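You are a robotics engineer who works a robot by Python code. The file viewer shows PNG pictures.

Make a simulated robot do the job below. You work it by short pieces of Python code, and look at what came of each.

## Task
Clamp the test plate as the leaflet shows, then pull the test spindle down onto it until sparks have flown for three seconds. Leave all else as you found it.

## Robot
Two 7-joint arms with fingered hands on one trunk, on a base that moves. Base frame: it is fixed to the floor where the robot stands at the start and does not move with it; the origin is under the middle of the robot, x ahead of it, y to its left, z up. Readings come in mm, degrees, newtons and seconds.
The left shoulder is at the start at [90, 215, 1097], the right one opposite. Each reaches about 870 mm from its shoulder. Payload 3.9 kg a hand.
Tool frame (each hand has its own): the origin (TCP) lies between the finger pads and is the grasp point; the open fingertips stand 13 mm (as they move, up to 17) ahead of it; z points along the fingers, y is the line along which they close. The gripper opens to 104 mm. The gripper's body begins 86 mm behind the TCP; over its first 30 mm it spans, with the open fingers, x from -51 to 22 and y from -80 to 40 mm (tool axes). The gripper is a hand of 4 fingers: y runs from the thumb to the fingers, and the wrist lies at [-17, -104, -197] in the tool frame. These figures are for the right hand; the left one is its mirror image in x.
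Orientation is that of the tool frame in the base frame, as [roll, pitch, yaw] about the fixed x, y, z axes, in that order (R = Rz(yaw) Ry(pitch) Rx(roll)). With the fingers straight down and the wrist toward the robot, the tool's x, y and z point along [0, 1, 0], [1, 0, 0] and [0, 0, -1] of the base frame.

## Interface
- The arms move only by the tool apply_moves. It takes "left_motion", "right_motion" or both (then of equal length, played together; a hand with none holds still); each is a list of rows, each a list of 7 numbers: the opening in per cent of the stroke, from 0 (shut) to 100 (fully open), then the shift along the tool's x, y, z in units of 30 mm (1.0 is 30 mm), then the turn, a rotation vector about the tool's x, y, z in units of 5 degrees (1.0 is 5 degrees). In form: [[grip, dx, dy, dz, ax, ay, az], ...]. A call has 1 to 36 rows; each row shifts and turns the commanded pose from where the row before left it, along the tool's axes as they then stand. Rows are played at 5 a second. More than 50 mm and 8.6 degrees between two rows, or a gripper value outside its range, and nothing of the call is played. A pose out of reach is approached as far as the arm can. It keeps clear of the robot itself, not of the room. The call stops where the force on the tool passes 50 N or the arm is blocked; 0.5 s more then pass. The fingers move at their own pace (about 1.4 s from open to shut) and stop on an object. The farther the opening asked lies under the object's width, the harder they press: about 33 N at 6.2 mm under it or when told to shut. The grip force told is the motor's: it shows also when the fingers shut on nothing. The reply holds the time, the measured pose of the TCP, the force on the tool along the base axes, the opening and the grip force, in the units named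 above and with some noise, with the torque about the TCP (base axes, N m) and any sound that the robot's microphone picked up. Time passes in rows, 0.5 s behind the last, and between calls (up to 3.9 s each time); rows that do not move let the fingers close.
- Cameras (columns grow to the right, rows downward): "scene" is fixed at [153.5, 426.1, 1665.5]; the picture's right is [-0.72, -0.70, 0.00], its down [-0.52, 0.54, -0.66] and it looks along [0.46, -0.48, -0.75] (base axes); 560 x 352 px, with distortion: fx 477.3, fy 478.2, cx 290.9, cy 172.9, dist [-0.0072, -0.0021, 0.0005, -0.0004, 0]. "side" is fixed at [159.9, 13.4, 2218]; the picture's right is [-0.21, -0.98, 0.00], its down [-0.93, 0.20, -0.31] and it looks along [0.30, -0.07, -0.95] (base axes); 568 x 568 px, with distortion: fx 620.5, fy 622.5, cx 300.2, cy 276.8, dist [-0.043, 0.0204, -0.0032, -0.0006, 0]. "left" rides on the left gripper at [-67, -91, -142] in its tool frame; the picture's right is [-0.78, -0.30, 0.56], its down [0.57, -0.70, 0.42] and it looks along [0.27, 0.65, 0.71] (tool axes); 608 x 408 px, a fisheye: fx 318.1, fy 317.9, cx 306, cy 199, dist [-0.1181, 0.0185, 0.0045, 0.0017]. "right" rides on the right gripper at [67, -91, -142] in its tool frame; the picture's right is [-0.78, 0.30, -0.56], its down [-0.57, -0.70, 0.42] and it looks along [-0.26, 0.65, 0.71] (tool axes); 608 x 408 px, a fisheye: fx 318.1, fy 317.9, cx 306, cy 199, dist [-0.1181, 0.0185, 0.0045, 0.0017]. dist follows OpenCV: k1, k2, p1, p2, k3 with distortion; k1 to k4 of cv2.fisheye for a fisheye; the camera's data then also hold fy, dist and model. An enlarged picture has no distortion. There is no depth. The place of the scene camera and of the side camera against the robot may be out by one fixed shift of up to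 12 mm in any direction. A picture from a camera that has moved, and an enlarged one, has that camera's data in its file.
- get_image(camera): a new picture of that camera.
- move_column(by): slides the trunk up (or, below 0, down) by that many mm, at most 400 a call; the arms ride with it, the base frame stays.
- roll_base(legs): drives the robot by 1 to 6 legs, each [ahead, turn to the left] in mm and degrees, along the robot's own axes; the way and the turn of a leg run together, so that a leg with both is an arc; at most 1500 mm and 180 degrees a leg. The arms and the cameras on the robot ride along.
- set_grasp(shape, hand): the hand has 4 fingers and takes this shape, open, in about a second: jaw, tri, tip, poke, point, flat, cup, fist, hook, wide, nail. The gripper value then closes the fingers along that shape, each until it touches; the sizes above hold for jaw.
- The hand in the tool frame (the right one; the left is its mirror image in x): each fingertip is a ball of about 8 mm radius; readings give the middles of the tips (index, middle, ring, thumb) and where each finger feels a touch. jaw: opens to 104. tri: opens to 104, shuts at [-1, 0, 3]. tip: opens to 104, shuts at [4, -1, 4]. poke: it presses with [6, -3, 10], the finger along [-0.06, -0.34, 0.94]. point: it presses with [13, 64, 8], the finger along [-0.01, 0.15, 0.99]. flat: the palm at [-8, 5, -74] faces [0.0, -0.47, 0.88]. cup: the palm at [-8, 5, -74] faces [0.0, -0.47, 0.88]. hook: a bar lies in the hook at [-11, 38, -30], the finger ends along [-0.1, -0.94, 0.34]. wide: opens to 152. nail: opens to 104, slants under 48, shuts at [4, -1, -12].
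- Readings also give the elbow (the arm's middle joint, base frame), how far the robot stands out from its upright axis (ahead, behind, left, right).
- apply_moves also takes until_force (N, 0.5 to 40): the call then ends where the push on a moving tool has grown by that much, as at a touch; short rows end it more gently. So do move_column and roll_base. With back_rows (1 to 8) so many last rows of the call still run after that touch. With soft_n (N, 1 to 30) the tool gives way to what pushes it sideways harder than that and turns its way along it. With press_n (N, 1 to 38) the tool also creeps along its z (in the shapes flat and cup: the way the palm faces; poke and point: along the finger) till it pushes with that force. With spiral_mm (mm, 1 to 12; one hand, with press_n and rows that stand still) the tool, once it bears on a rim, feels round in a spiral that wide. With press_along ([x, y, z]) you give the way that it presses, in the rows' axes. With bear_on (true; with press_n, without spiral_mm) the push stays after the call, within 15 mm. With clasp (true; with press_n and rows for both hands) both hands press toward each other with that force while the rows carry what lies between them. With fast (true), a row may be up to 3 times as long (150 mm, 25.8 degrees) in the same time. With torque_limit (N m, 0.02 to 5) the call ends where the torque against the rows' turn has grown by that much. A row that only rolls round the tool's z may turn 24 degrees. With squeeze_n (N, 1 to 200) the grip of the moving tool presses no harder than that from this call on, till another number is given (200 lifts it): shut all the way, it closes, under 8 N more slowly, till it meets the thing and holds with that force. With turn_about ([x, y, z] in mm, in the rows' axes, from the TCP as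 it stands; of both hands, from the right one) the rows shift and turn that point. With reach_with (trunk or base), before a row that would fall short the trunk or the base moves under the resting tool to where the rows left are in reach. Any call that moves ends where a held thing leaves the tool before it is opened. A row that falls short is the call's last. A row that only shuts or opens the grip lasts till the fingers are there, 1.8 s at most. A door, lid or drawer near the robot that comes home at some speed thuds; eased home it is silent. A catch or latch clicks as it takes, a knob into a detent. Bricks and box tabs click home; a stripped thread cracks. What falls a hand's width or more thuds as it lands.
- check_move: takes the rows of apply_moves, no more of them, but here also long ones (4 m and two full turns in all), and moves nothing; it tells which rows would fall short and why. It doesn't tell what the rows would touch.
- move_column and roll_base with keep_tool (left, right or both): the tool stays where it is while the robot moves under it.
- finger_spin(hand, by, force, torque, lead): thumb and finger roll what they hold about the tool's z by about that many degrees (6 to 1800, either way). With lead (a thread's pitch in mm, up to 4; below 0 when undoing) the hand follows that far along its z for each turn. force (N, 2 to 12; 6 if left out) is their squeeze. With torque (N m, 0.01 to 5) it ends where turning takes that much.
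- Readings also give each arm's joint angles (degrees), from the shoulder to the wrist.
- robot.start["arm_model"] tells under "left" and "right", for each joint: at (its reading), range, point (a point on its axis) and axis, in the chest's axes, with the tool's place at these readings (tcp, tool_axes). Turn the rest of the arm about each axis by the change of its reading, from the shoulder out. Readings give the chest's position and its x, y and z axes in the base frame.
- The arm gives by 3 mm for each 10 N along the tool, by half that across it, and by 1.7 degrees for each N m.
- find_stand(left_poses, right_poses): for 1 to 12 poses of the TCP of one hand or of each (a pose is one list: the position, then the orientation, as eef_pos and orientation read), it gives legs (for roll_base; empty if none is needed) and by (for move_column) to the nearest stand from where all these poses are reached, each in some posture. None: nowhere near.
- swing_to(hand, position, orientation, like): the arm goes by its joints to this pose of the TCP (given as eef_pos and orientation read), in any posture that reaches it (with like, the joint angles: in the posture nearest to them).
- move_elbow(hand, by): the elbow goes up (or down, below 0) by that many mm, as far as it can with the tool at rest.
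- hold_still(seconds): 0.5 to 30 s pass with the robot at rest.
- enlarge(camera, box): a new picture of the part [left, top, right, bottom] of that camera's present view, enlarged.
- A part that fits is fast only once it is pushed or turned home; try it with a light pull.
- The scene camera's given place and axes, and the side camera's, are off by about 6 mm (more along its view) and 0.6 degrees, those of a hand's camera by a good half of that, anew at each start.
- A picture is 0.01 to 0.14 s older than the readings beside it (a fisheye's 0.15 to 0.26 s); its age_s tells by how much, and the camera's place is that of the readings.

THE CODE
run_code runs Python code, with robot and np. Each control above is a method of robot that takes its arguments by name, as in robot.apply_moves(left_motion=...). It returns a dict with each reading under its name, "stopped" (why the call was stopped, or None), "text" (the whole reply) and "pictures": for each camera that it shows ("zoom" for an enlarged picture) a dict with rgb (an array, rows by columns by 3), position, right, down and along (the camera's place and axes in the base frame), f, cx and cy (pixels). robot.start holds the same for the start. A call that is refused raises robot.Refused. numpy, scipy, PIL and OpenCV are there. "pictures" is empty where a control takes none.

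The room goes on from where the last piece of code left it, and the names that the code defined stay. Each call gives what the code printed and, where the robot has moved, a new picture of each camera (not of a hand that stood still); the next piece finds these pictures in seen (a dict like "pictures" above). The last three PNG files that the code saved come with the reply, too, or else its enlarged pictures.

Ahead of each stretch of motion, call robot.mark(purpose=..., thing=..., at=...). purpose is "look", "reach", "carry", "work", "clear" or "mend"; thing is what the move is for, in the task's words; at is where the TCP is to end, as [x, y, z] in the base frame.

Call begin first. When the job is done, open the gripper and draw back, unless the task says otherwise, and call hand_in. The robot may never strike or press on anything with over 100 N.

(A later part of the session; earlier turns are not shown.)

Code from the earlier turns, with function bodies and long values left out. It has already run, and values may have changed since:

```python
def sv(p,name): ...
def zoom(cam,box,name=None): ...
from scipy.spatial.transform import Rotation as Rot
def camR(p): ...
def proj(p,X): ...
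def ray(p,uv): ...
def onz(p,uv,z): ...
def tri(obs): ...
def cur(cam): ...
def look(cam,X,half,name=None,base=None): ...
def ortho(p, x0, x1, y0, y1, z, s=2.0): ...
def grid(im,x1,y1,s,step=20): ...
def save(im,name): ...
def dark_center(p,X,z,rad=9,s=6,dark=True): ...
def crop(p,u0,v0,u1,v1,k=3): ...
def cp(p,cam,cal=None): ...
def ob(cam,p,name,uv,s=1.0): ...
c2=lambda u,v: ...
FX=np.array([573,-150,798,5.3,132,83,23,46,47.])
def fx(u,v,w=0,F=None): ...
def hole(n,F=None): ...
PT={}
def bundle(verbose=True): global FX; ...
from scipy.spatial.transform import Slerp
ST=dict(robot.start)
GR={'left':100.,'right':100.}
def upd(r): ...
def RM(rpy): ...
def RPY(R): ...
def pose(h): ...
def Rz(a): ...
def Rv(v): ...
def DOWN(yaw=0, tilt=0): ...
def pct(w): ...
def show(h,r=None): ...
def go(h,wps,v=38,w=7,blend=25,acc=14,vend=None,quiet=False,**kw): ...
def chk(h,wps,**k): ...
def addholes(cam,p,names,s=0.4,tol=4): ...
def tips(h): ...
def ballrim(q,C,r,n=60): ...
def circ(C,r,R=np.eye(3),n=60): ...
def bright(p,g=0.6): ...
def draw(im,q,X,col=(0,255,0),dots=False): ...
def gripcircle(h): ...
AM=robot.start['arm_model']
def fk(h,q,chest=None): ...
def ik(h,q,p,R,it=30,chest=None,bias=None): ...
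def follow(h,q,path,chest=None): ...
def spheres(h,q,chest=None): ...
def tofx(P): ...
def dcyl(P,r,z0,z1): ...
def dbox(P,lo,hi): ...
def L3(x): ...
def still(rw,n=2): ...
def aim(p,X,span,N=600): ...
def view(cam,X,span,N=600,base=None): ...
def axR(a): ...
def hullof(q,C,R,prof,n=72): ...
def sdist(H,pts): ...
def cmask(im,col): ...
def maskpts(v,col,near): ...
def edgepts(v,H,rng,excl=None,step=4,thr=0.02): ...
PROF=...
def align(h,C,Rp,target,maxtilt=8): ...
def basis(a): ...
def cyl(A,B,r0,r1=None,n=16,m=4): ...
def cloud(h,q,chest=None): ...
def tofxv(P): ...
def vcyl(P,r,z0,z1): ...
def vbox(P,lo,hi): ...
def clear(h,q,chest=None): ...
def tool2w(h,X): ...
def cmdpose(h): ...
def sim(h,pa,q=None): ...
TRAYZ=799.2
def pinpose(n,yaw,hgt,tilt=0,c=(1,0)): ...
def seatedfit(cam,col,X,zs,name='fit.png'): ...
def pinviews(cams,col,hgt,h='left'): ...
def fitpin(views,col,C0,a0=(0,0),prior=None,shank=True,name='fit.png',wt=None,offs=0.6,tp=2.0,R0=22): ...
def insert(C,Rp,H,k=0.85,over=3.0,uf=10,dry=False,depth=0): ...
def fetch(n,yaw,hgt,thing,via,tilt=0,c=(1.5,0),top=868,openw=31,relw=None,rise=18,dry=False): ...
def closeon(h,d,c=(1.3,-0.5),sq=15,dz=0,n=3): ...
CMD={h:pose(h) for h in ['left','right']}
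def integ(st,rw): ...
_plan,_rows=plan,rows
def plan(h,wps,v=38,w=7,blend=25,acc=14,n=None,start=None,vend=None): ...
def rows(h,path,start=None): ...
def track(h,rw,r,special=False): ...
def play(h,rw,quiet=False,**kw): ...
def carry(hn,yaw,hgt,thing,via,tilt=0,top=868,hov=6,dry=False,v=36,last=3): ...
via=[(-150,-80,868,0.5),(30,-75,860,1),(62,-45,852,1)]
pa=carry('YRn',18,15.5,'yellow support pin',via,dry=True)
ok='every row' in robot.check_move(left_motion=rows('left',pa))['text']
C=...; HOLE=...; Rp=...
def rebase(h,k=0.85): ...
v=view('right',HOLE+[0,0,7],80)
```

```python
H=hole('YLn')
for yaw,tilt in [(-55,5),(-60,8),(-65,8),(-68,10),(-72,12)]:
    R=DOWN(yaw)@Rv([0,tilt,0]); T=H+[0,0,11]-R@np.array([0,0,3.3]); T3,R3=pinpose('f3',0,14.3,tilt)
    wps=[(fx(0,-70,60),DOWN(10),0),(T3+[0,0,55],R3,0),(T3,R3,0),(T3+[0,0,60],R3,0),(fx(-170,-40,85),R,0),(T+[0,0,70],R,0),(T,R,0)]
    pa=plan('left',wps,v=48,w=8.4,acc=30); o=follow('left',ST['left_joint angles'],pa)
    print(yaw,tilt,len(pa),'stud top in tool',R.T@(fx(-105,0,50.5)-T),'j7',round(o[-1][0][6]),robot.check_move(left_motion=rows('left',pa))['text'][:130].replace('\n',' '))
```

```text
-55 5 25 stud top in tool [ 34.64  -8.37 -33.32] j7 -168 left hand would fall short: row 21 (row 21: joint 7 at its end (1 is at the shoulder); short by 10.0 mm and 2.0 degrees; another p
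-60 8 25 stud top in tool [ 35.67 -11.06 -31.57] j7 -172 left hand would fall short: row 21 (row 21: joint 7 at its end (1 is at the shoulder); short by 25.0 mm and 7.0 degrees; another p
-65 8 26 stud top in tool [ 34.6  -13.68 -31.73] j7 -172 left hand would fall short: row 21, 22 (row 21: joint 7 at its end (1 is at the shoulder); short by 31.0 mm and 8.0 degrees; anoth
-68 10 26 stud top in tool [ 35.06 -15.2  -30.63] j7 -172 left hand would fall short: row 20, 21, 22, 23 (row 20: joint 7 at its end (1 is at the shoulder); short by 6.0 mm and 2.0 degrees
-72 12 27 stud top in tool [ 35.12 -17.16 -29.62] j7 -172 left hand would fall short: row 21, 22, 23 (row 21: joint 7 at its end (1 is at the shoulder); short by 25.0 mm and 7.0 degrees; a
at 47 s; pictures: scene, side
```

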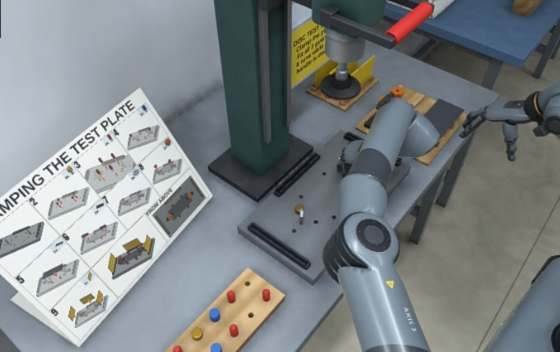

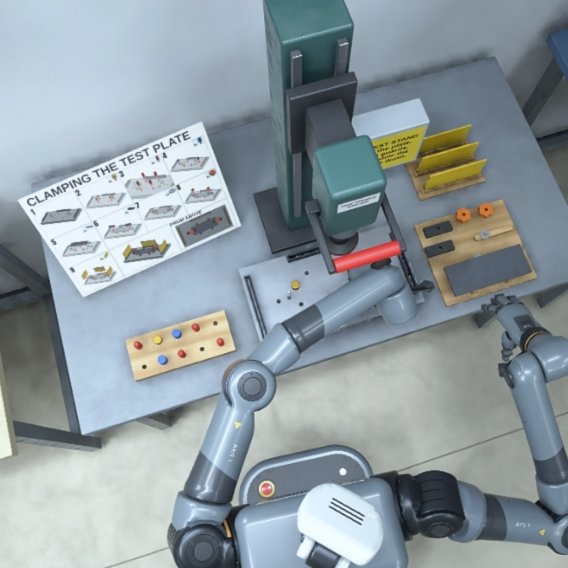

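```python
def fetch(n,yaw,hgt,thing,via,tilt=0,c=(1.0,0),top=870,openw=31,relw=None,rise=18,dry=False,hov=None):
    h='left'; st=CMD[h]; p,R0=st; T,R=pinpose(n,yaw,hgt,tilt,c); g=pct(openw); g1=pct(relw or openw)
    sl=Slerp([0,1],Rot.from_matrix([R0,R])); pm=pose(h)[0]; hov=hov or TRAYZ+46
    wps=[(pm+[0,0,rise],R0,g1)]+[(fx(u,v_,z-FX[2]),sl(f).as_matrix(),g1 if i==0 else g) for i,(u,v_,z,f) in enumerate(via)]+[([T[0],T[1],top],R,g),([T[0],T[1],hov],R,g)]
    g0=GR[h]; GR[h]=g1
    pa=plan(h,wps,v=38,acc=9,blend=[5]+[28]*len(via)+[20],start=st,vend=5); print(len(pa),sim(h,pa)); GR[h]=g0
    rw=[[g1,0,0,0,0,0,0]]+rows(h,pa,start=st)
    txt=robot.check_move(left_motion=rw)['text']
    if dry or 'every row' not in txt: print(txt[:300]); return None
    robot.mark(purpose='reach',thing=thing,at=L3(T))
    r=play(h,rw,quiet=True); show(h); print('hover err',pose(h)[0]-[T[0],T[1],hov])
    if r['stopped']: return None
    rebase(h,0.6)
    r=go(h,[(T+[0,0,0.3],R,None)],v=16,acc=6,vend=3)
    p,R=pose(h); d=R.T@(np.array([PT[n][0],PT[n][1],TRAYZ+hgt-3.3])-p); print('pin in tool',d)
    return d
d=fetch('f3',32,14.3,'yellow support pin',[(55,-50,846,0),(0,-75,860,0.1),(-150,-80,870,0.4)],tilt=8,relw=26)
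z=zoom('left',[250,195,390,335],'z1.png')
```

```text
19 ('clear', (41, 'fore', 'disc'), 'ikerr', np.float64(0.0), 'q', array([  97.,   86.,  -90.,  114., -111.,   82., -100.]))
left t 52.1 pos [524.7 273.6 844.5] rpy [179.9  -8.  121.8] F [-0.8 -0.1 -0.6] w 29.5 gf 0.1 | stop None
hover err [-1.    1.02 -0.7 ]
left t 53.2 pos [526.6 271.9 814.3] rpy [179.9  -8.  121.8] F [ 0.  -0.5  0.4] w 29.5 gf 0.1 | stop None
    left_fingertips: [[-8.8, 22.8, 3.7], [10.3, 22.7, 4.4], [29.8, -6.8, -53.8], [-0.2, -23.8, 2.8]]
    left joints allow a turn about the tool's z of: [50.0, -290.0]
    meas-cmd [ 0.63 -0.47  0.47]
pin in tool [ 1.9  -0.42  4.41]
at 53 s; pictures: scene, left, side, z1.png
```

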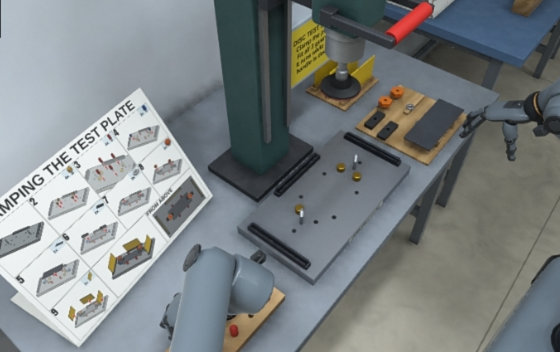

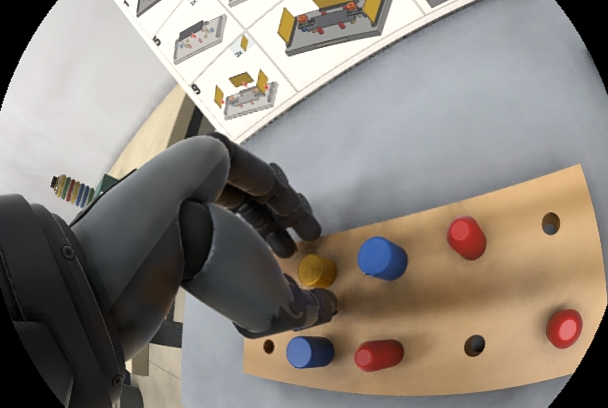

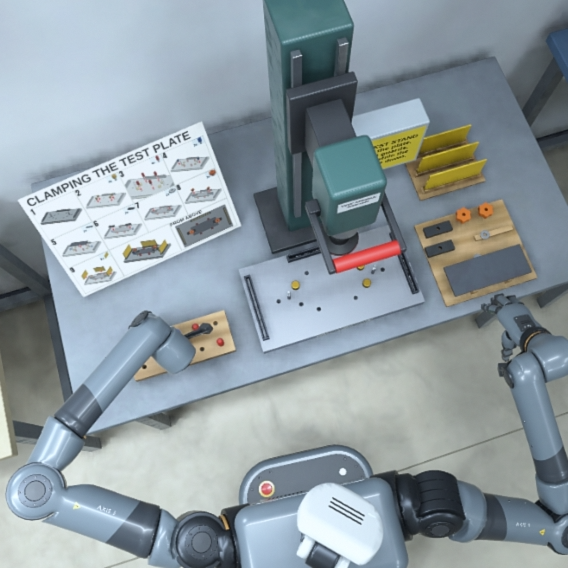

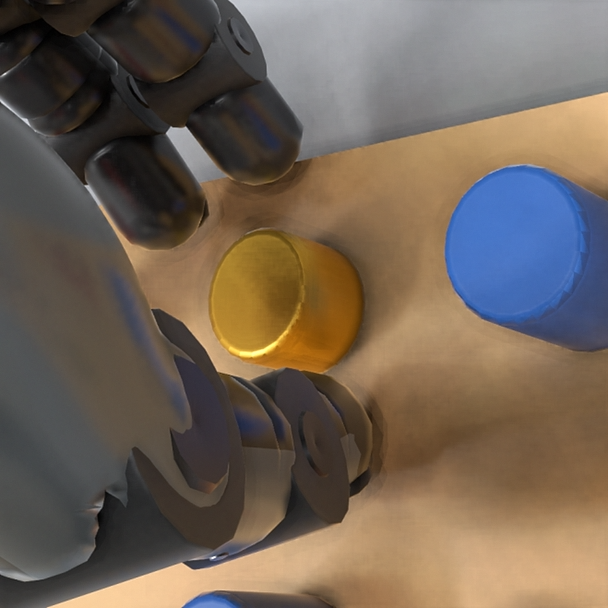

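```python
r=play('left',[[0,0,0,1.0/30,0,0,0]]+[[0,0,0,0,0,0,0]]*3,squeeze_n=15); print(gripcircle('left'))
hg=pose('left')[0][2]-TRAYZ; print(hg)
for yaw,tilt in [(-60,8),(-65,8),(-68,8)]:
    pa=carry('YLn',yaw,hg,'yellow support pin',[(-230,-50,872,0.45),(-130,-75,868,0.8),(-78,-55,856,0.97)],tilt=tilt,dry=True)
```

```text
left t 54.4 pos [527.2 272.8 815.4] rpy [179.8  -7.9 121.9] F [0.4 0.3 2.2] w 10.6 gf 8.8 | stop None
    left_mean force: [1.03, 0.39, 2.44]
    left_fingertips: [[-7.5, 13.0, 3.3], [11.2, 9.6, 5.1], [29.8, -6.8, -53.8], [0.1, -19.3, 2.4]]
    left_touch: [[-10.0, 10.8, 10.7], [5.7, 5.0, 4.4], -, [0.5, -11.8, 4.0]]
    right_mean force: [0.07, 0.0, -0.38]
    left joints allow a turn about the tool's z of: [50.0, -290.0]
    meas-cmd [0.91 0.22 1.79]
(array([-0.65, -2.43,  3.6 ]), np.float64(16.88495212003508))
16.199999999999932
19 ('clear', (121, 'wrist', 'disc'), 'ikerr', np.float64(2.0), 'q', array([  92.,   48.,  -80.,   93.,  -91.,   49., -172.]))
left hand would fall short: row 20 (row 20: joint 7 at its end (1 is at the shoulder); short by 26.0 mm and 2.0 degrees; another posture of the arm reaches the last pose; with reach_with the robot looks for a place from which the rows are in reach)
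left fingertips at the last pose, as now bent (base
20 ('clear', (121, 'wrist', 'disc'), 'ikerr', np.float64(7.7), 'q', array([  88.,   47.,  -75.,   91.,  -90.,   51., -172.]))
left hand would fall short: row 18, 19, 20 (row 18: joint 7 at its end (1 is at the shoulder); short by 11.0 mm and 2.0 degrees; another posture of the arm reaches the last pose; with reach_with the robot looks for a place from which the rows are in reach)
left fingertips at the last pose, as now be
20 ('clear', (121, 'wrist', 'disc'), 'ikerr', np.float64(11.1), 'q', array([  84.,   46.,  -72.,   90.,  -89.,   53., -172.]))
left hand would fall short: row 17, 18, 19, 20 (row 17: joint 7 at its end (1 is at the shoulder); short by 4.0 mm and 1.0 degrees; another posture of the arm reaches the last pose; with reach_with the robot looks for a place from which the rows are in reach)
left fingertips at the last pose, as now
at 54 s; pictures: scene, left, side
```

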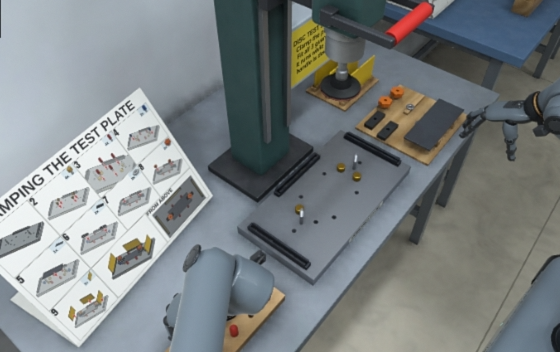

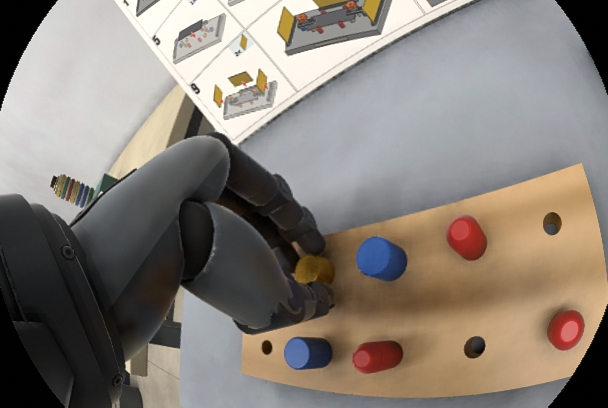

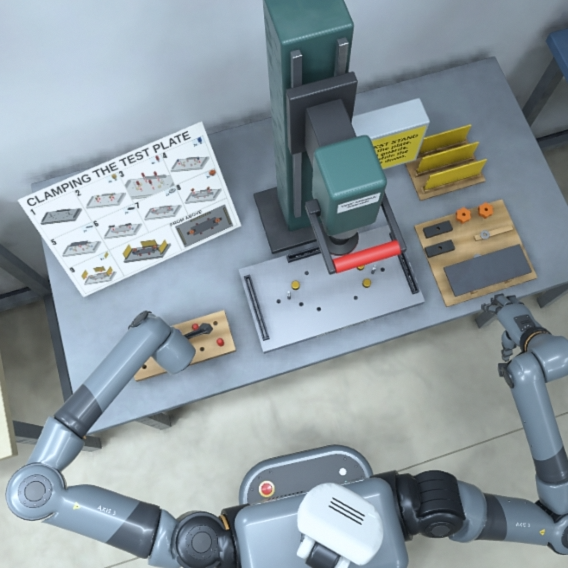

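```python
def nullscan(h,q,p,R,chest=None,step=6,n=12):
    rg=AM[h]['range']; AM[h]['range']=[[-400,400]]*7; out=[]
    try:
        q,e=ik(h,q,p,R,chest=chest,it=80)
        for sg in(1,-1):
            qq=q.copy(); prev=None
            for i in range(n):
                pts,ax,t,Rt=fk(h,qq,chest); J=np.vstack([np.cross(ax,t-pts).T/250,ax.T]); nv=np.linalg.svd(J)[2][-1]
                if prev is None: nv=nv*sg*np.sign(nv[2])
                elif nv@prev<0: nv=-nv
                prev=nv
                if i or sg==1: out.append((sg*i,qq.copy(),pts[3].copy()))
                qq,e=ik(h,qq+nv*step,p,R,chest=chest)
    finally: AM[h]['range']=rg
    return sorted(out,key=lambda o:o[0])
R=DOWN(-63)@Rv([0,8,0]); T=hole('YLn')+[0,0,16]
q=follow('left',ST['left_joint angles'],carry('YLn',-55,hg,'',[(-230,-50,872,0.45),(-130,-75,868,0.8),(-78,-55,856,0.97)],tilt=8,dry=True))[-1][0]
for i,qq,el in nullscan('left',q,T,R,step=15,n=8): print(i,qq.round(),el.round())
```

```text
19 ('clear', (119, 'fore', 'disc'), 'ikerr', np.float64(0.0), 'q', array([  92.,   47.,  -79.,   94.,  -95.,   51., -167.]))
every row is in reach
left fingertips at the last pose, as now bent (base frame): [[543.0, -87.0, 816.0], [557.0, -74.0, 818.0], [556.0, -54.0, 879.0], [531.0, -56.0, 818.0]]
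-7 [ 127.   40. -131.   97.  -32.   14. -209.] [ 319.  256. 1204.]
-6 [ 124.   41. -127.   96.  -42.   17. -200.] [ 324.  266. 1194.]
-5 [ 120.   43. -121.   95.  -52.   21. -193.] [ 330.  278. 1181.]
-4 [ 115.   45. -115.   94.  -62.   25. -187.] [ 337.  291. 1164.]
-3 [ 109.   47. -107.   93.  -71.   30. -183.] [ 343.  304. 1142.]
-2 [ 103.   48.  -98.   93.  -79.   36. -181.] [ 349.  316. 1116.]
-1 [  96.   48.  -89.   93.  -86.   42. -179.] [ 353.  326. 1087.]
0 [  88.   47.  -79.   93.  -92.   48. -179.] [ 356.  333. 1055.]
1 [  81.   45.  -70.   93.  -98.   54. -180.] [ 357.  335. 1021.]
2 [  73.   42.  -60.   93. -104.   60. -181.] [355. 333. 986.]
3 [  67.   38.  -52.   93. -110.   66. -184.] [351. 326. 951.]
4 [  60.   33.  -43.   93. -117.   73. -187.] [345. 314. 916.]
5 [  55.   27.  -35.   93. -123.   79. -190.] [336. 296. 883.]
6 [  50.   20.  -28.   94. -131.   84. -195.] [324. 273. 853.]
7 [  46.   13.  -21.   95. -138.   89. -200.] [310. 246. 828.]
at 54 s; pictures: scene, side
```

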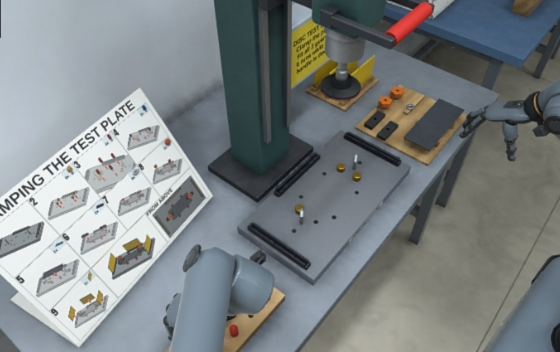

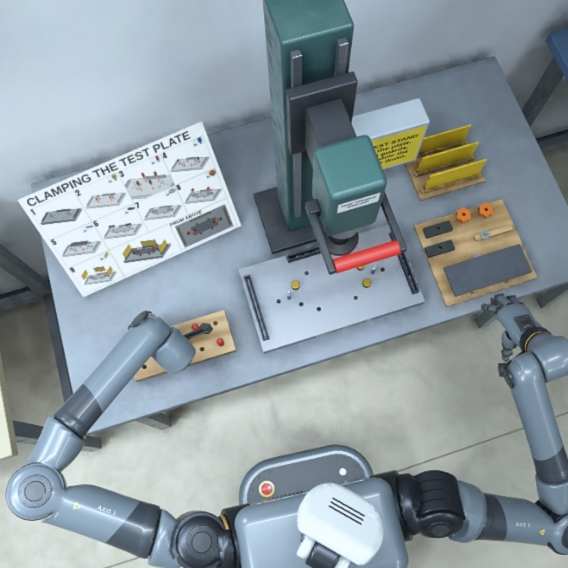

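```python
CMD['left']=(pose('left')[0]-[0,0,1],CMD['left'][1])
T,R=carry('YLn',-54,hg,'yellow support pin',[(-230,-50,872,0.45),(-130,-75,868,0.8),(-72,-55,856,0.97)],tilt=8,hov=8)
HOLE=hole('YLn'); vs,C0=pinviews(['left','right','scene'],'Y',hg)
C,Rp,x=fitpin(vs,'Y',C0,wt=[1,.8,.5],tp=4); print(C-C0,x,'tip-hole',C-18*Rp[:,2]-HOLE); print(ST['left_joint angles'])
```

```text
19 ('clear', (114, 'fore', 'disc'), 'ikerr', np.float64(0.0), 'q', array([  93.,   47.,  -79.,   94.,  -96.,   52., -165.]))
left t 58.9 pos [540.9 -73.1 846. ] rpy [-179.9   -7.9   36.4] F [-0.5  0.9 -0.9] w 9.8 gf 14.2 | stop None
    left_mean force: [0.09, -0.29, -0.76]
    left_fingertips: [[-7.4, 11.5, 4.1], [10.9, 9.1, 3.1], [30.6, -5.0, -64.0], [1.5, -16.8, 3.5]]
    left_touch: [[-4.8, 6.8, 3.9], [7.7, 5.9, 2.6], -, [0.5, -10.5, 2.2]]
    right_mean force: [-0.2, 0.08, 0.19]
    left joints allow a turn about the tool's z of: [0.0, -170.0]
    meas-cmd [-0.08 -0.24 -0.65]
hover err [-0.11 -0.34 -0.92] (array([ 0.18, -1.67,  3.57]), np.float64(15.191974997438626)) (119, 'wrist', 'disc')
[0.8  1.58 2.22] [541.22 -69.8  832.08  -0.73  -3.59  -0.01  -0.01   1.43   6.4   13.18   1.21] tip-hole [1.96 2.8  9.5 ]
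[93.3, 47.3, -79.5, 93.9, -95.7, 52.0, -165.0]
at 59 s; pictures: scene, left, side, fit.png
```

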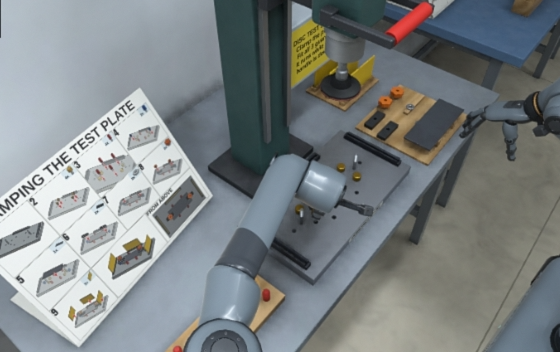

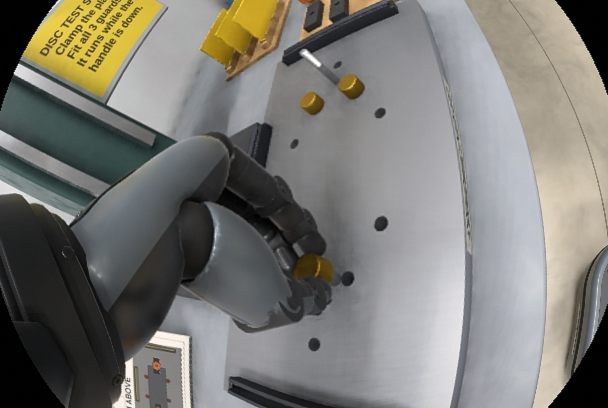

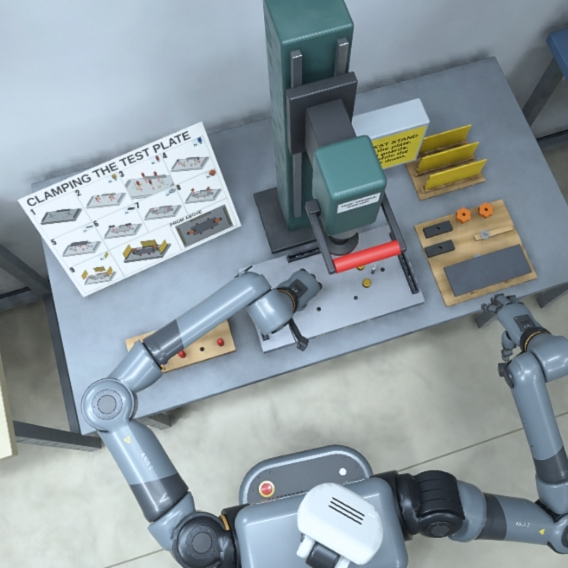

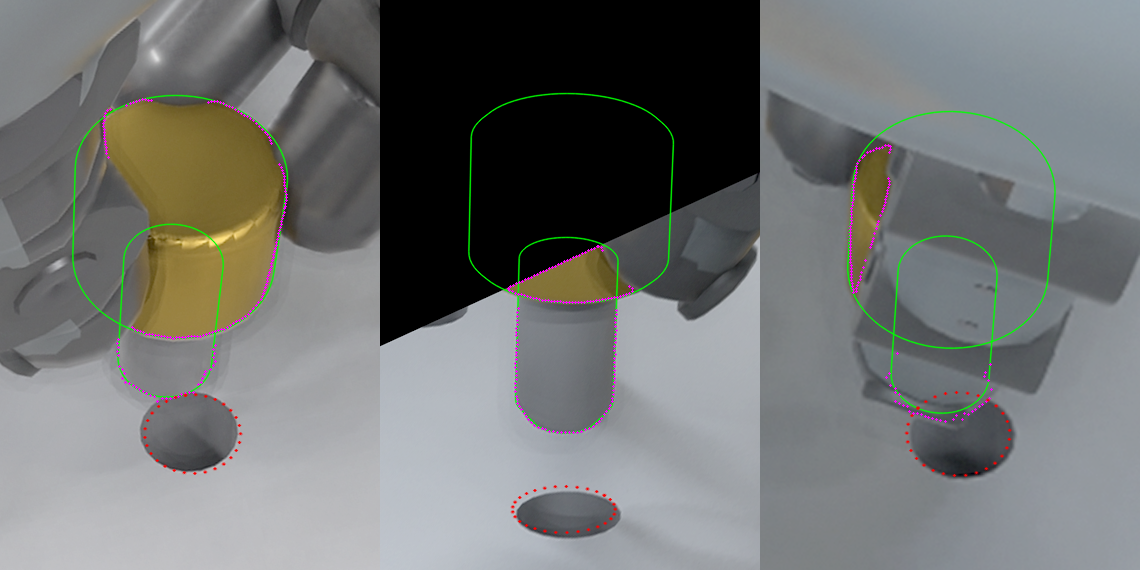

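```python
def insert(C,Rp,H,k=0.8,over=3.0,uf=10,dyaw=0,h='left'):
    a=Rp[:,2]*[k,k,1]; Rk=axR(a[:2]/a[2]); tip=C-18*Rp[:,2]; Ck=tip+18*Rk[:,2]
    T,RT=align(h,Ck,Rk,H); gap=tip[2]-H[2]
    T=H+Rz(dyaw)@(T-H); RT=Rz(dyaw)@RT
    pa=plan(h,[(T+[0,0,18+min(gap-1,3)],RT,0),(T-[0,0,over],RT,0)],v=4.6,w=1.6,acc=3,blend=1.5); print(len(pa),sim(h,pa))
    txt=robot.check_move(**{h+'_motion':rows(h,pa)})['text']
    if 'every row' not in txt: print(txt[:300]); return None,None
    r=play(h,rows(h,pa),until_force=uf); print('seat err',pose(h)[0]-T,clear(h,ST[h+'_joint angles'])); return T,RT
rebase('left')
T,RT=insert(C+[-0.2,-0.3,0],Rp,HOLE,k=0.5,dyaw=1,uf=8)
v=view('scene',HOLE+[0,0,25],110); save(bright(v,0.6),'a.png')
v=view('right',HOLE+[0,0,7],80); save(bright(v,0.6),'b.png')
```

```text
8 ('clear', (121, 'wrist', 'disc'), 'ikerr', np.float64(0.0), 'q', array([  91.,   47.,  -81.,   95.,  -99.,   48., -161.]))
left t 60.8 pos [540.  -74.2 819.5] rpy [178.7  -6.4  37.2] F [1.3 1.2 5.3] w 9.9 gf 14.5 | stop None
    left_fingertips: [[-8.2, 11.2, 4.4], [10.9, 9.1, 3.1], [30.6, -5.0, -64.0], [1.5, -16.8, 3.5]]
    left_touch: [[-6.7, 8.2, 5.4], [7.0, 6.4, 3.2], -, [1.3, -11.3, 3.3]]
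    left joints allow a turn about the tool's z of: [0.0, -360.0]
    meas-cmd [0.6  0.4  3.88]
seat err [0.6  0.4  0.88] (136, 'wrist', 'disc')
at 61 s; pictures: scene, left, side, a.png, b.png
```

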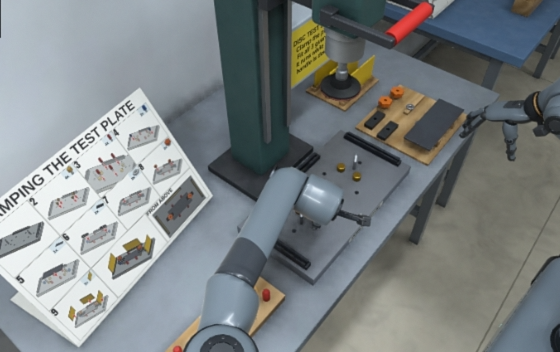

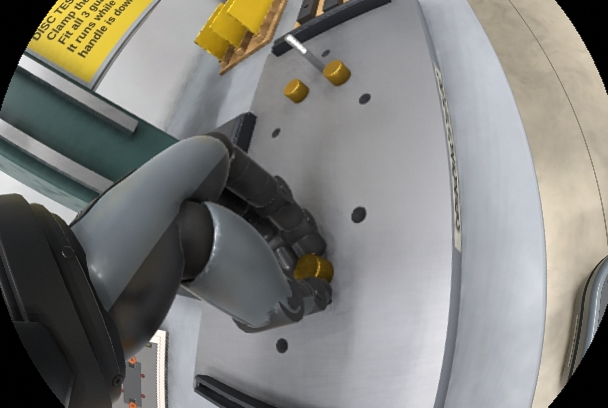

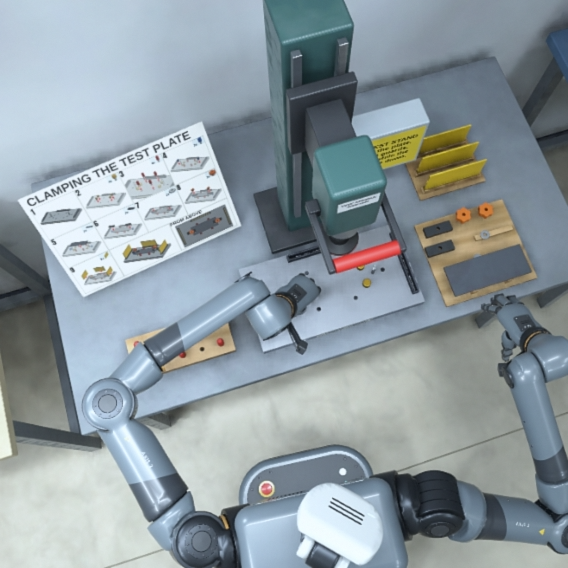

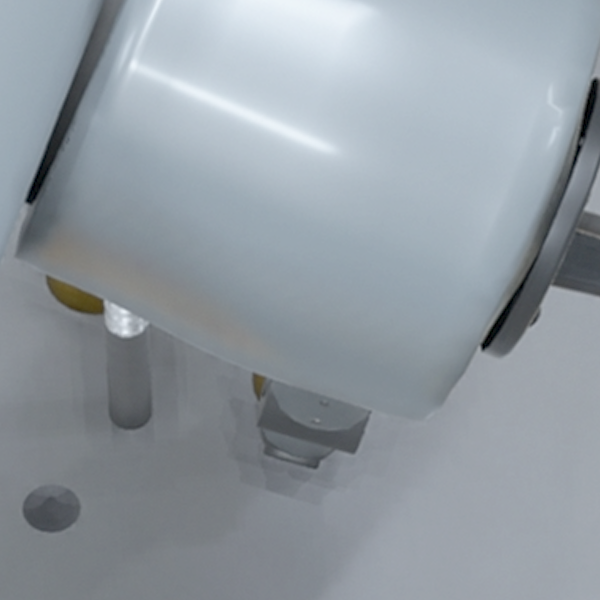

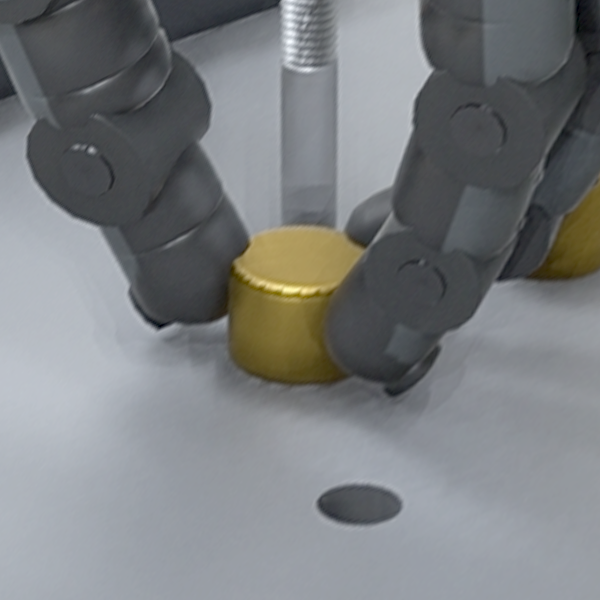

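```python
d=fetch('n0',-10,18,'red pin',[(-100,-50,868,0.15),(-190,-60,872,0.6)],relw=25,rise=26,openw=30,top=866,hov=TRAYZ+52)
v=view('side',hole('YLn'),140); save(bright(v,0.8),'a.png')
if d is not None and np.abs(d[:2]-[1,0]).max()<2.5:
    r=play('left',[[0,0,0,0,0,0,0]]*4,squeeze_n=15); print(gripcircle('left'))
```

```text
11 ('clear', (124, 'wrist', 'disc'), 'ikerr', np.float64(0.0), 'q', array([  92.,   85.,  -81.,  124., -105.,   61., -123.]))
left t 65.3 pos [489.1 130.6 852.1] rpy [-179.9   -0.1   79.9] F [-1.1  0.6 -0.1] w 29.9 gf 0.1 | stop None
hover err [1.08 0.81 0.9 ]
left t 66.6 pos [486.9 129.7 817.1] rpy [-179.8   -0.2   79.9] F [-0.1  0.2  0.5] w 29.9 gf 0.0 | stop None
    left_fingertips: [[-8.6, 22.6, 3.7], [10.9, 21.7, 3.7], [30.2, -7.2, -54.0], [0.1, -23.7, 2.8]]
    left joints allow a turn about the tool's z of: [30.0, -320.0]
    meas-cmd [-0.79 -0.06 -0.28]
pin in tool [1.27 1.1  3.2 ]
left t 68.7 pos [486.7 129.6 817. ] rpy [-179.9   -0.2   79.9] F [-0.4  0.6  0.4] w 7.3 gf 12.4 | stop None
    left_mean force: [-0.13, 0.04, 0.43]
    left_fingertips: [[-8.3, 12.6, 4.4], [10.8, 10.6, 2.8], [29.4, -6.4, -61.0], [0.0, -12.3, 3.3]]
    left_touch: [[-3.9, 7.9, 3.9], [7.2, 6.4, 2.0], -, [0.8, -6.4, 2.8]]
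    right_mean force: [-0.03, -0.2, -0.1]
    left joints allow a turn about the tool's z of: [30.0, -320.0]
    meas-cmd [-0.69 -0.11 -0.27]
(array([0.2, 1.6, 3.5]), np.float64(13.902476490471265))
at 69 s; pictures: scene, left, side, a.png
```

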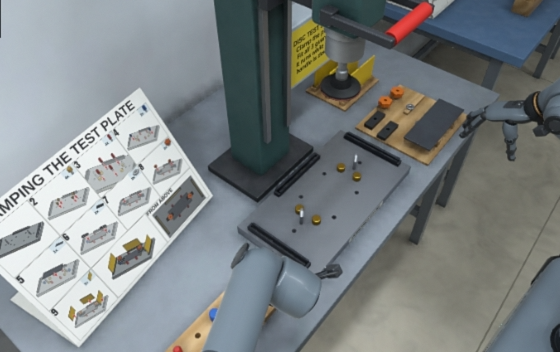

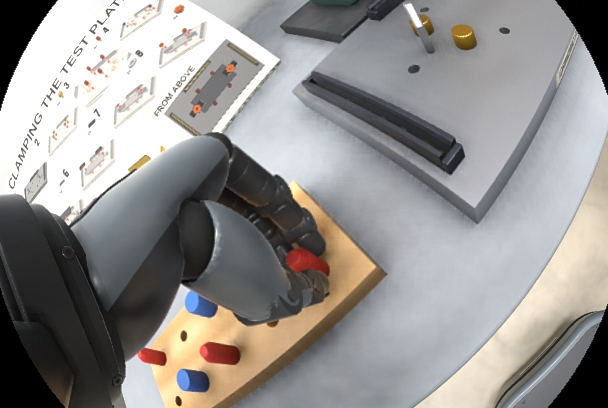

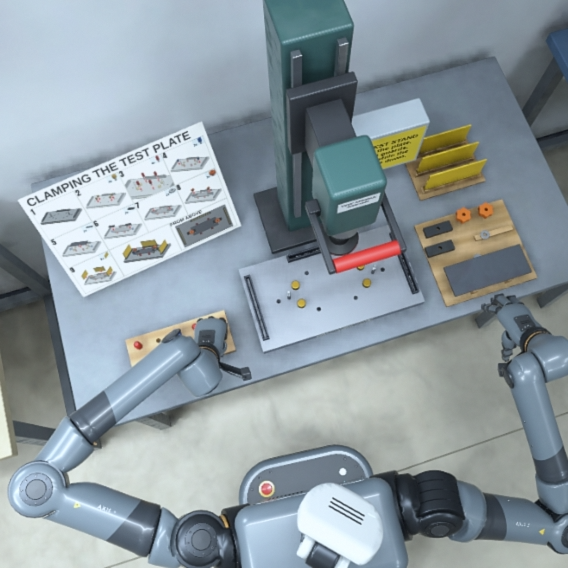

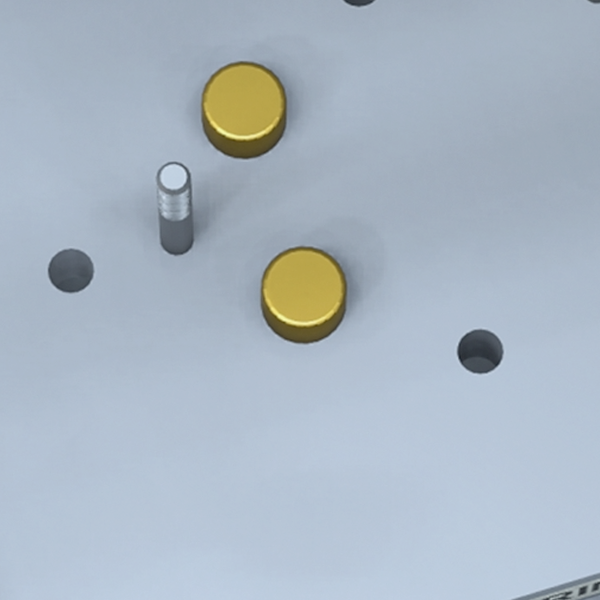

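```python
def place(hn,col,yaw,thing,via,hov=6,cams=('left','right','scene'),top=868,tp=3,**k):
    global HOLE,C,Rp,x,hg
    hg=pose('left')[0][2]-TRAYZ
    pa=carry(hn,yaw,hg,thing,via,hov=hov,dry=True,top=top,**k)
    o=follow('left',ST['left_joint angles'],pa); cl=min(clear('left',q)[0] for q,e in o)
    if cl<12 or 'every row' not in robot.check_move(left_motion=rows('left',pa))['text']: print('NOT RUN'); return
    carry(hn,yaw,hg,thing,via,hov=hov,top=top,**k)
    HOLE=hole(hn); vs,C0=pinviews(list(cams),col,hg)
    C,Rp,x=fitpin(vs,col,C0,wt=[1,.8,.5][:len(vs)],tp=tp); print(C-C0,x,'tip-hole',C-18*Rp[:,2]-HOLE)
place('RRf','R',-42,'red pin',[(-150,-78,868,0.5),(-35,-62,860,1),(5,5,849,1)])
```

```text
16 ('clear', (25, 'wrist', 'disc'), 'ikerr', np.float64(0.0), 'q', array([  95.,   18.,  -76.,   53.,  -92.,   54., -165.]))
every row is in reach
left fingertips at the last pose, as now bent (base frame): [[623.0, -205.0, 820.0], [635.0, -190.0, 821.0], [635.0, -164.0, 885.0], [611.0, -183.0, 821.0]]
16 ('clear', (25, 'wrist', 'disc'), 'ikerr', np.float64(0.0), 'q', array([  95.,   18.,  -76.,   53.,  -92.,   54., -165.]))
left t 72.5 pos [ 619.1 -191.5  848.5] rpy [179.8   0.2  47.9] F [ 0.7  1.4 -0.2] w 6.9 gf 10.4 | stop None
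    left_mean force: [0.53, 0.25, -0.57]
    left_fingertips: [[-8.3, 12.6, 4.4], [11.4, 10.8, 2.6], [29.6, -5.1, -64.2], [0.6, -11.8, 3.8]]
    left_touch: [[-4.6, 8.1, 3.7], [6.3, 6.5, 3.1], -, [1.2, -5.8, 3.4]]
    right_mean force: [-0.06, 0.06, -0.17]
    left joints allow a turn about the tool's z of: [0.0, -70.0]
    meas-cmd [-0.32 -0.12  1.45]
hover err [-0.46 -0.17  2.08] (array([0.67, 2.05, 3.6 ]), np.float64(13.848159480246139)) (28, 'wrist', 'disc')
[-0.78  1.98 -0.6 ] [ 620.29 -190.42  830.1     1.34   -2.05   -0.02   -0.      7.76    0.68    8.39   -1.53] tip-hole [-1.18  3.04  7.5 ]
at 72 s; pictures: scene, left, side, fit.png
```

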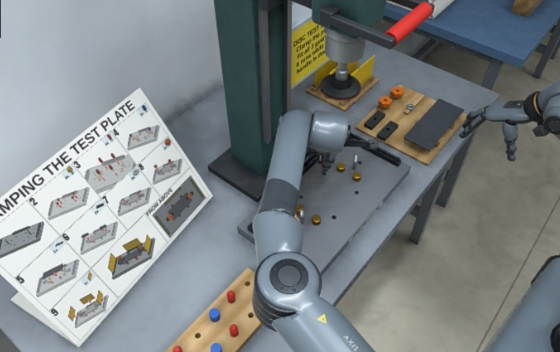

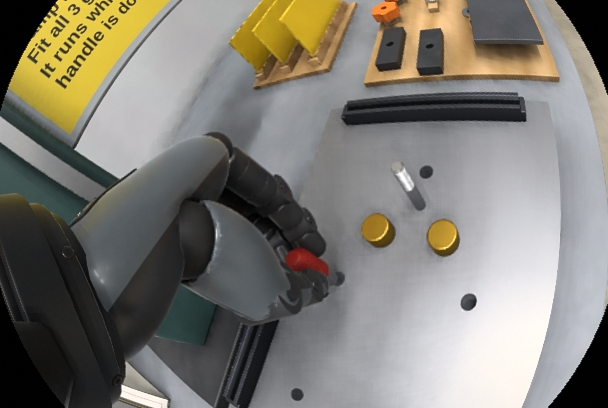

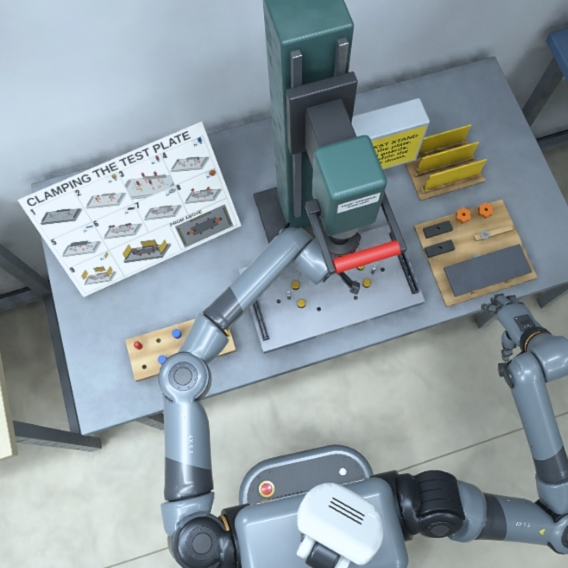

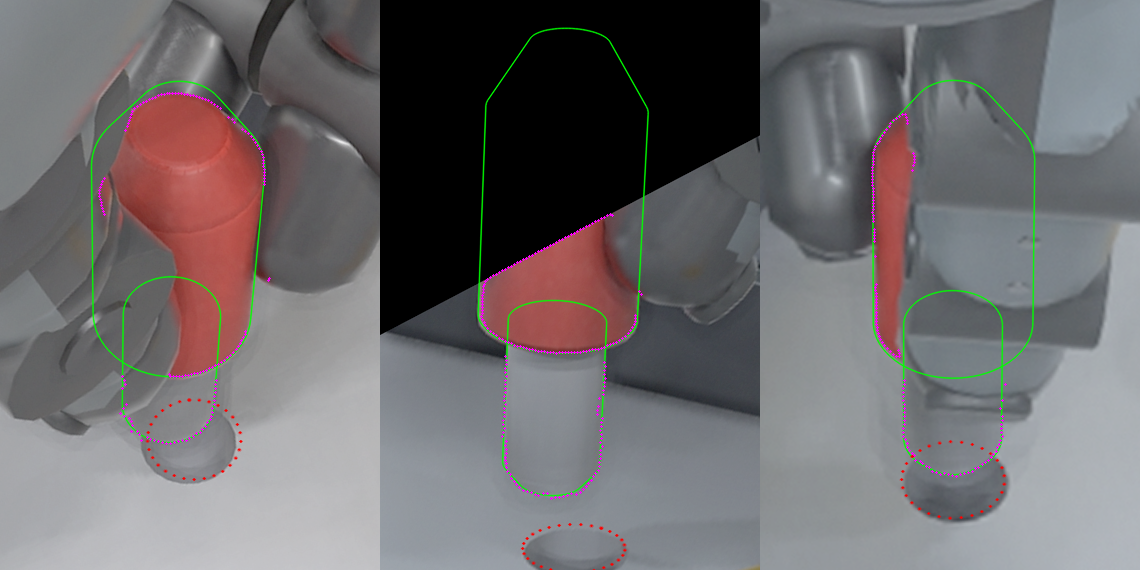

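```python
PROF['R']=[(4.4,28),(8,22),(8,0.5),(7.5,0)]
rebase('left')
T,RT=insert(C+[0,-0.7,0],Rp,HOLE,k=0.7,dyaw=1.5)
v=view('right',HOLE+[0,0,7],80); save(bright(v,0.6),'b.png')
```

```text
8 ('clear', (30, 'wrist', 'disc'), 'ikerr', np.float64(0.0), 'q', array([  93.,   19.,  -78.,   56.,  -96.,   50., -161.]))
left t 74.6 pos [ 619.6 -193.   820.6] rpy [178.    0.3  49.1] F [-0.3  1.   3.3] w 7.5 gf 14.2 | stop None
    left_fingertips: [[-7.7, 10.5, 4.1], [11.1, 10.1, 2.1], [29.6, -5.1, -64.2], [0.2, -11.6, 2.8]]
    left_touch: [[-4.2, 6.9, 3.6], [7.9, 7.0, 3.9], -, [1.3, -5.8, 3.4]]
    left joints allow a turn about the tool's z of: [0.0, -70.0]
    meas-cmd [-0.09 -0.04  0.6 ]
seat err [-0.09 -0.04 -2.4 ] (56, 'wrist', 'disc')
at 75 s; pictures: scene, left, side, b.png
```

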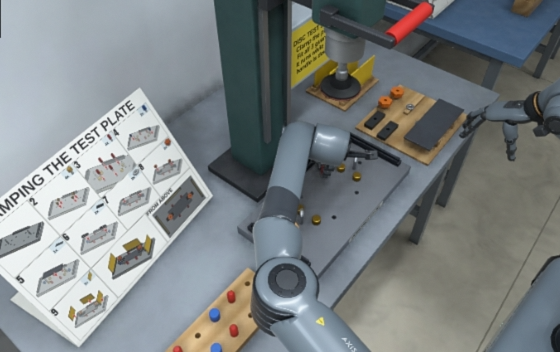

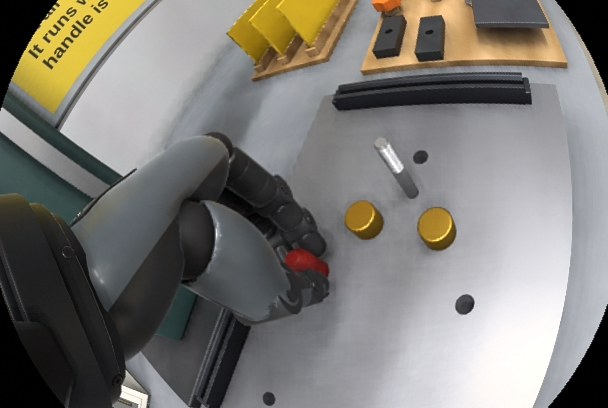

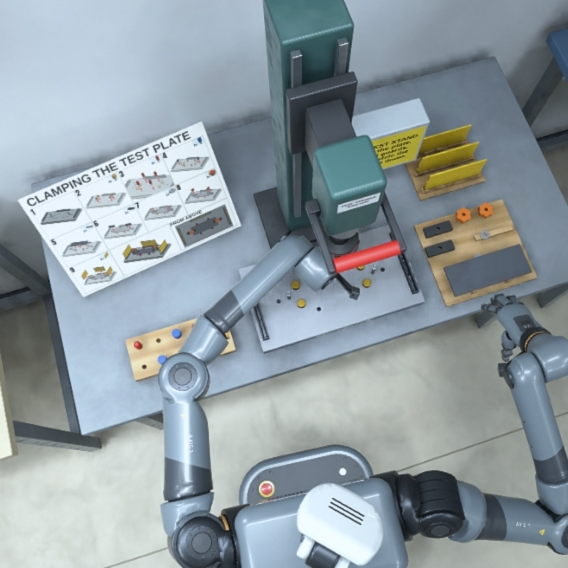

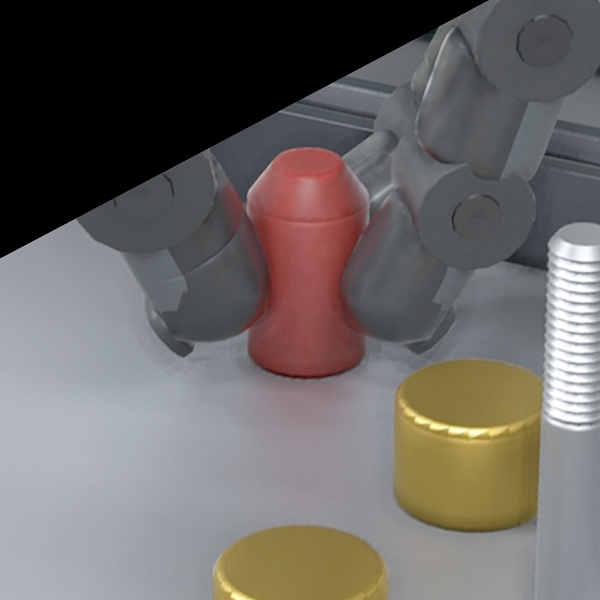

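```python
def grab(d,c=(1,0),tol=2.5):
    if d is None or np.abs(d[:2]-c).max()>tol or ST['stopped']: print('NOT CLOSED'); return False
    r=play('left',[[0,0,0,0,0,0,0]]*3,squeeze_n=15); print(gripcircle('left')); return r['text'].count('left_touch')>0
via=[(22,24,852,0),(-45,-25,874,0.3),(-190,-30,876,0.7)]
pa=plan('left',[(pose('left')[0]+[0,0,30],None,0)]+[(fx(u,v_,z-FX[2]),DOWN(-41+31*f),0) for u,v_,z,f in via]); print(sim('left',pa))
d=fetch('f1',-10,18,'red pin',via,relw=26,rise=30,openw=30,top=872,hov=TRAYZ+52)
if grab(d):
    place('RLf','R',-20,'red pin',[(-190,35,890,0.6),(-80,47,890,1)],top=880,last=14)
```

```text
('clear', (27, 'wrist', 'disc'), 'ikerr', np.float64(0.0), 'q', array([  95.,   66.,  -79.,  110., -102.,   62., -128.]))
16 ('clear', (31, 'wrist', 'disc'), 'ikerr', np.float64(0.0), 'q', array([  88.,   88.,  -81.,  115., -100.,   55., -137.]))
left t 79.5 pos [533.8 179.5 851.5] rpy [179.7   0.3  80. ] F [0.2 0.2 0.8] w 28.0 gf 0.0 | stop None
hover err [ 0.31 -0.57  0.3 ]
left t 80.6 pos [533.8 180.1 817.1] rpy [-180.    -0.2   79.9] F [ 0.3 -0.4  0.6] w 28.0 gf 0.0 | stop None
    left_fingertips: [[-8.9, 23.1, 4.1], [11.0, 21.8, 3.4], [30.1, -7.1, -54.1], [-0.3, -23.4, 3.1]]
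    left joints allow a turn about the tool's z of: [20.0, -330.0]
    meas-cmd [ 0.22  0.02 -0.28]
pin in tool [ 0.9 -0.3  3.2]
left t 82.3 pos [533.5 180.3 817.1] rpy [-179.9   -0.2   80. ] F [-0.2 -0.2  0.1] w 6.8 gf 14.5 | stop None
    left_mean force: [-0.21, -0.11, -0.02]
    left_fingertips: [[-8.4, 11.4, 4.3], [11.6, 8.9, 4.2], [30.1, -7.1, -58.5], [0.7, -13.4, 2.9]]
    left_touch: [[-4.4, 6.6, 4.3], [6.7, 4.6, 3.7], -, [0.8, -6.9, 3.1]]
    right_mean force: [0.06, -0.04, -0.2]
    left joints allow a turn about the tool's z of: [20.0, -330.0]
    meas-cmd [-0.06  0.16 -0.2 ]
(array([0.4 , 0.56, 3.8 ]), np.float64(13.963127848607686))
15 ('clear', (54, 'wrist', 'disc'), 'ikerr', np.float64(0.0), 'q', array([  97.,   34.,  -81.,   75., -104.,   60., -132.]))
every row is in reach
left fingertips at the last pose, as now bent (base frame): [[621.0, -112.0, 817.0], [624.0, -93.0, 817.0], [616.0, -70.0, 880.0], [600.0, -96.0, 818.0]]
15 ('clear', (54, 'wrist', 'disc'), 'ikerr', np.float64(0.0), 'q', array([  97.,   34.,  -81.,   75., -104.,   60., -132.]))
left t 86.0 pos [611.3 -99.8 844.6] rpy [179.9   0.1  70.3] F [-0.4  0.2 -0.6] w 6.9 gf 15.8 | stop None
    left_mean force: [0.23, -0.02, -0.67]
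    left_fingertips: [[-7.7, 11.1, 4.0], [11.6, 8.9, 4.2], [29.9, -5.1, -63.7], [0.7, -13.4, 2.9]]
    left_touch: [[-3.4, 6.9, 4.2], [6.9, 4.8, 4.8], -, [0.7, -6.8, 3.3]]
    right_mean force: [-0.22, 0.27, 0.12]
    left joints allow a turn about the tool's z of: [20.0, -90.0]
    meas-cmd [-0.14  0.61 -1.35]
hover err [-0.2   0.87 -1.92] (array([0.85, 0.34, 3.7 ]), np.float64(13.741887584208877)) (59, 'wrist', 'disc')
Traceback (most recent call last):
  File "code63", line 9, in place
    HOLE=hole(hn); vs,C0=pinviews(list(cams),col,hg)
                         ~~~~~~~~^^^^^^^^^^^^^^^^^^^
  File "code44", line 4, in pinviews
    return [view(cm,C0+[0,0,0 if col=='Y' else 4],60) for cm in cams],C0
            ~~~~^^^^^^^^^^^^^^^^^^^^^^^^^^^^^^^^^^^^^
  File "code31", line 15, in view
    z=zoom(cam,box); v=aim(cp(z,cam),X,span,N); v['src']=z
  File "code1", line 5, in zoom
    r=robot.enlarge(camera=cam,box=box)
Refused: -8 is not a number from 0 to 408
at 86 s; pictures: scene, left, side, 263_zoom.png
```

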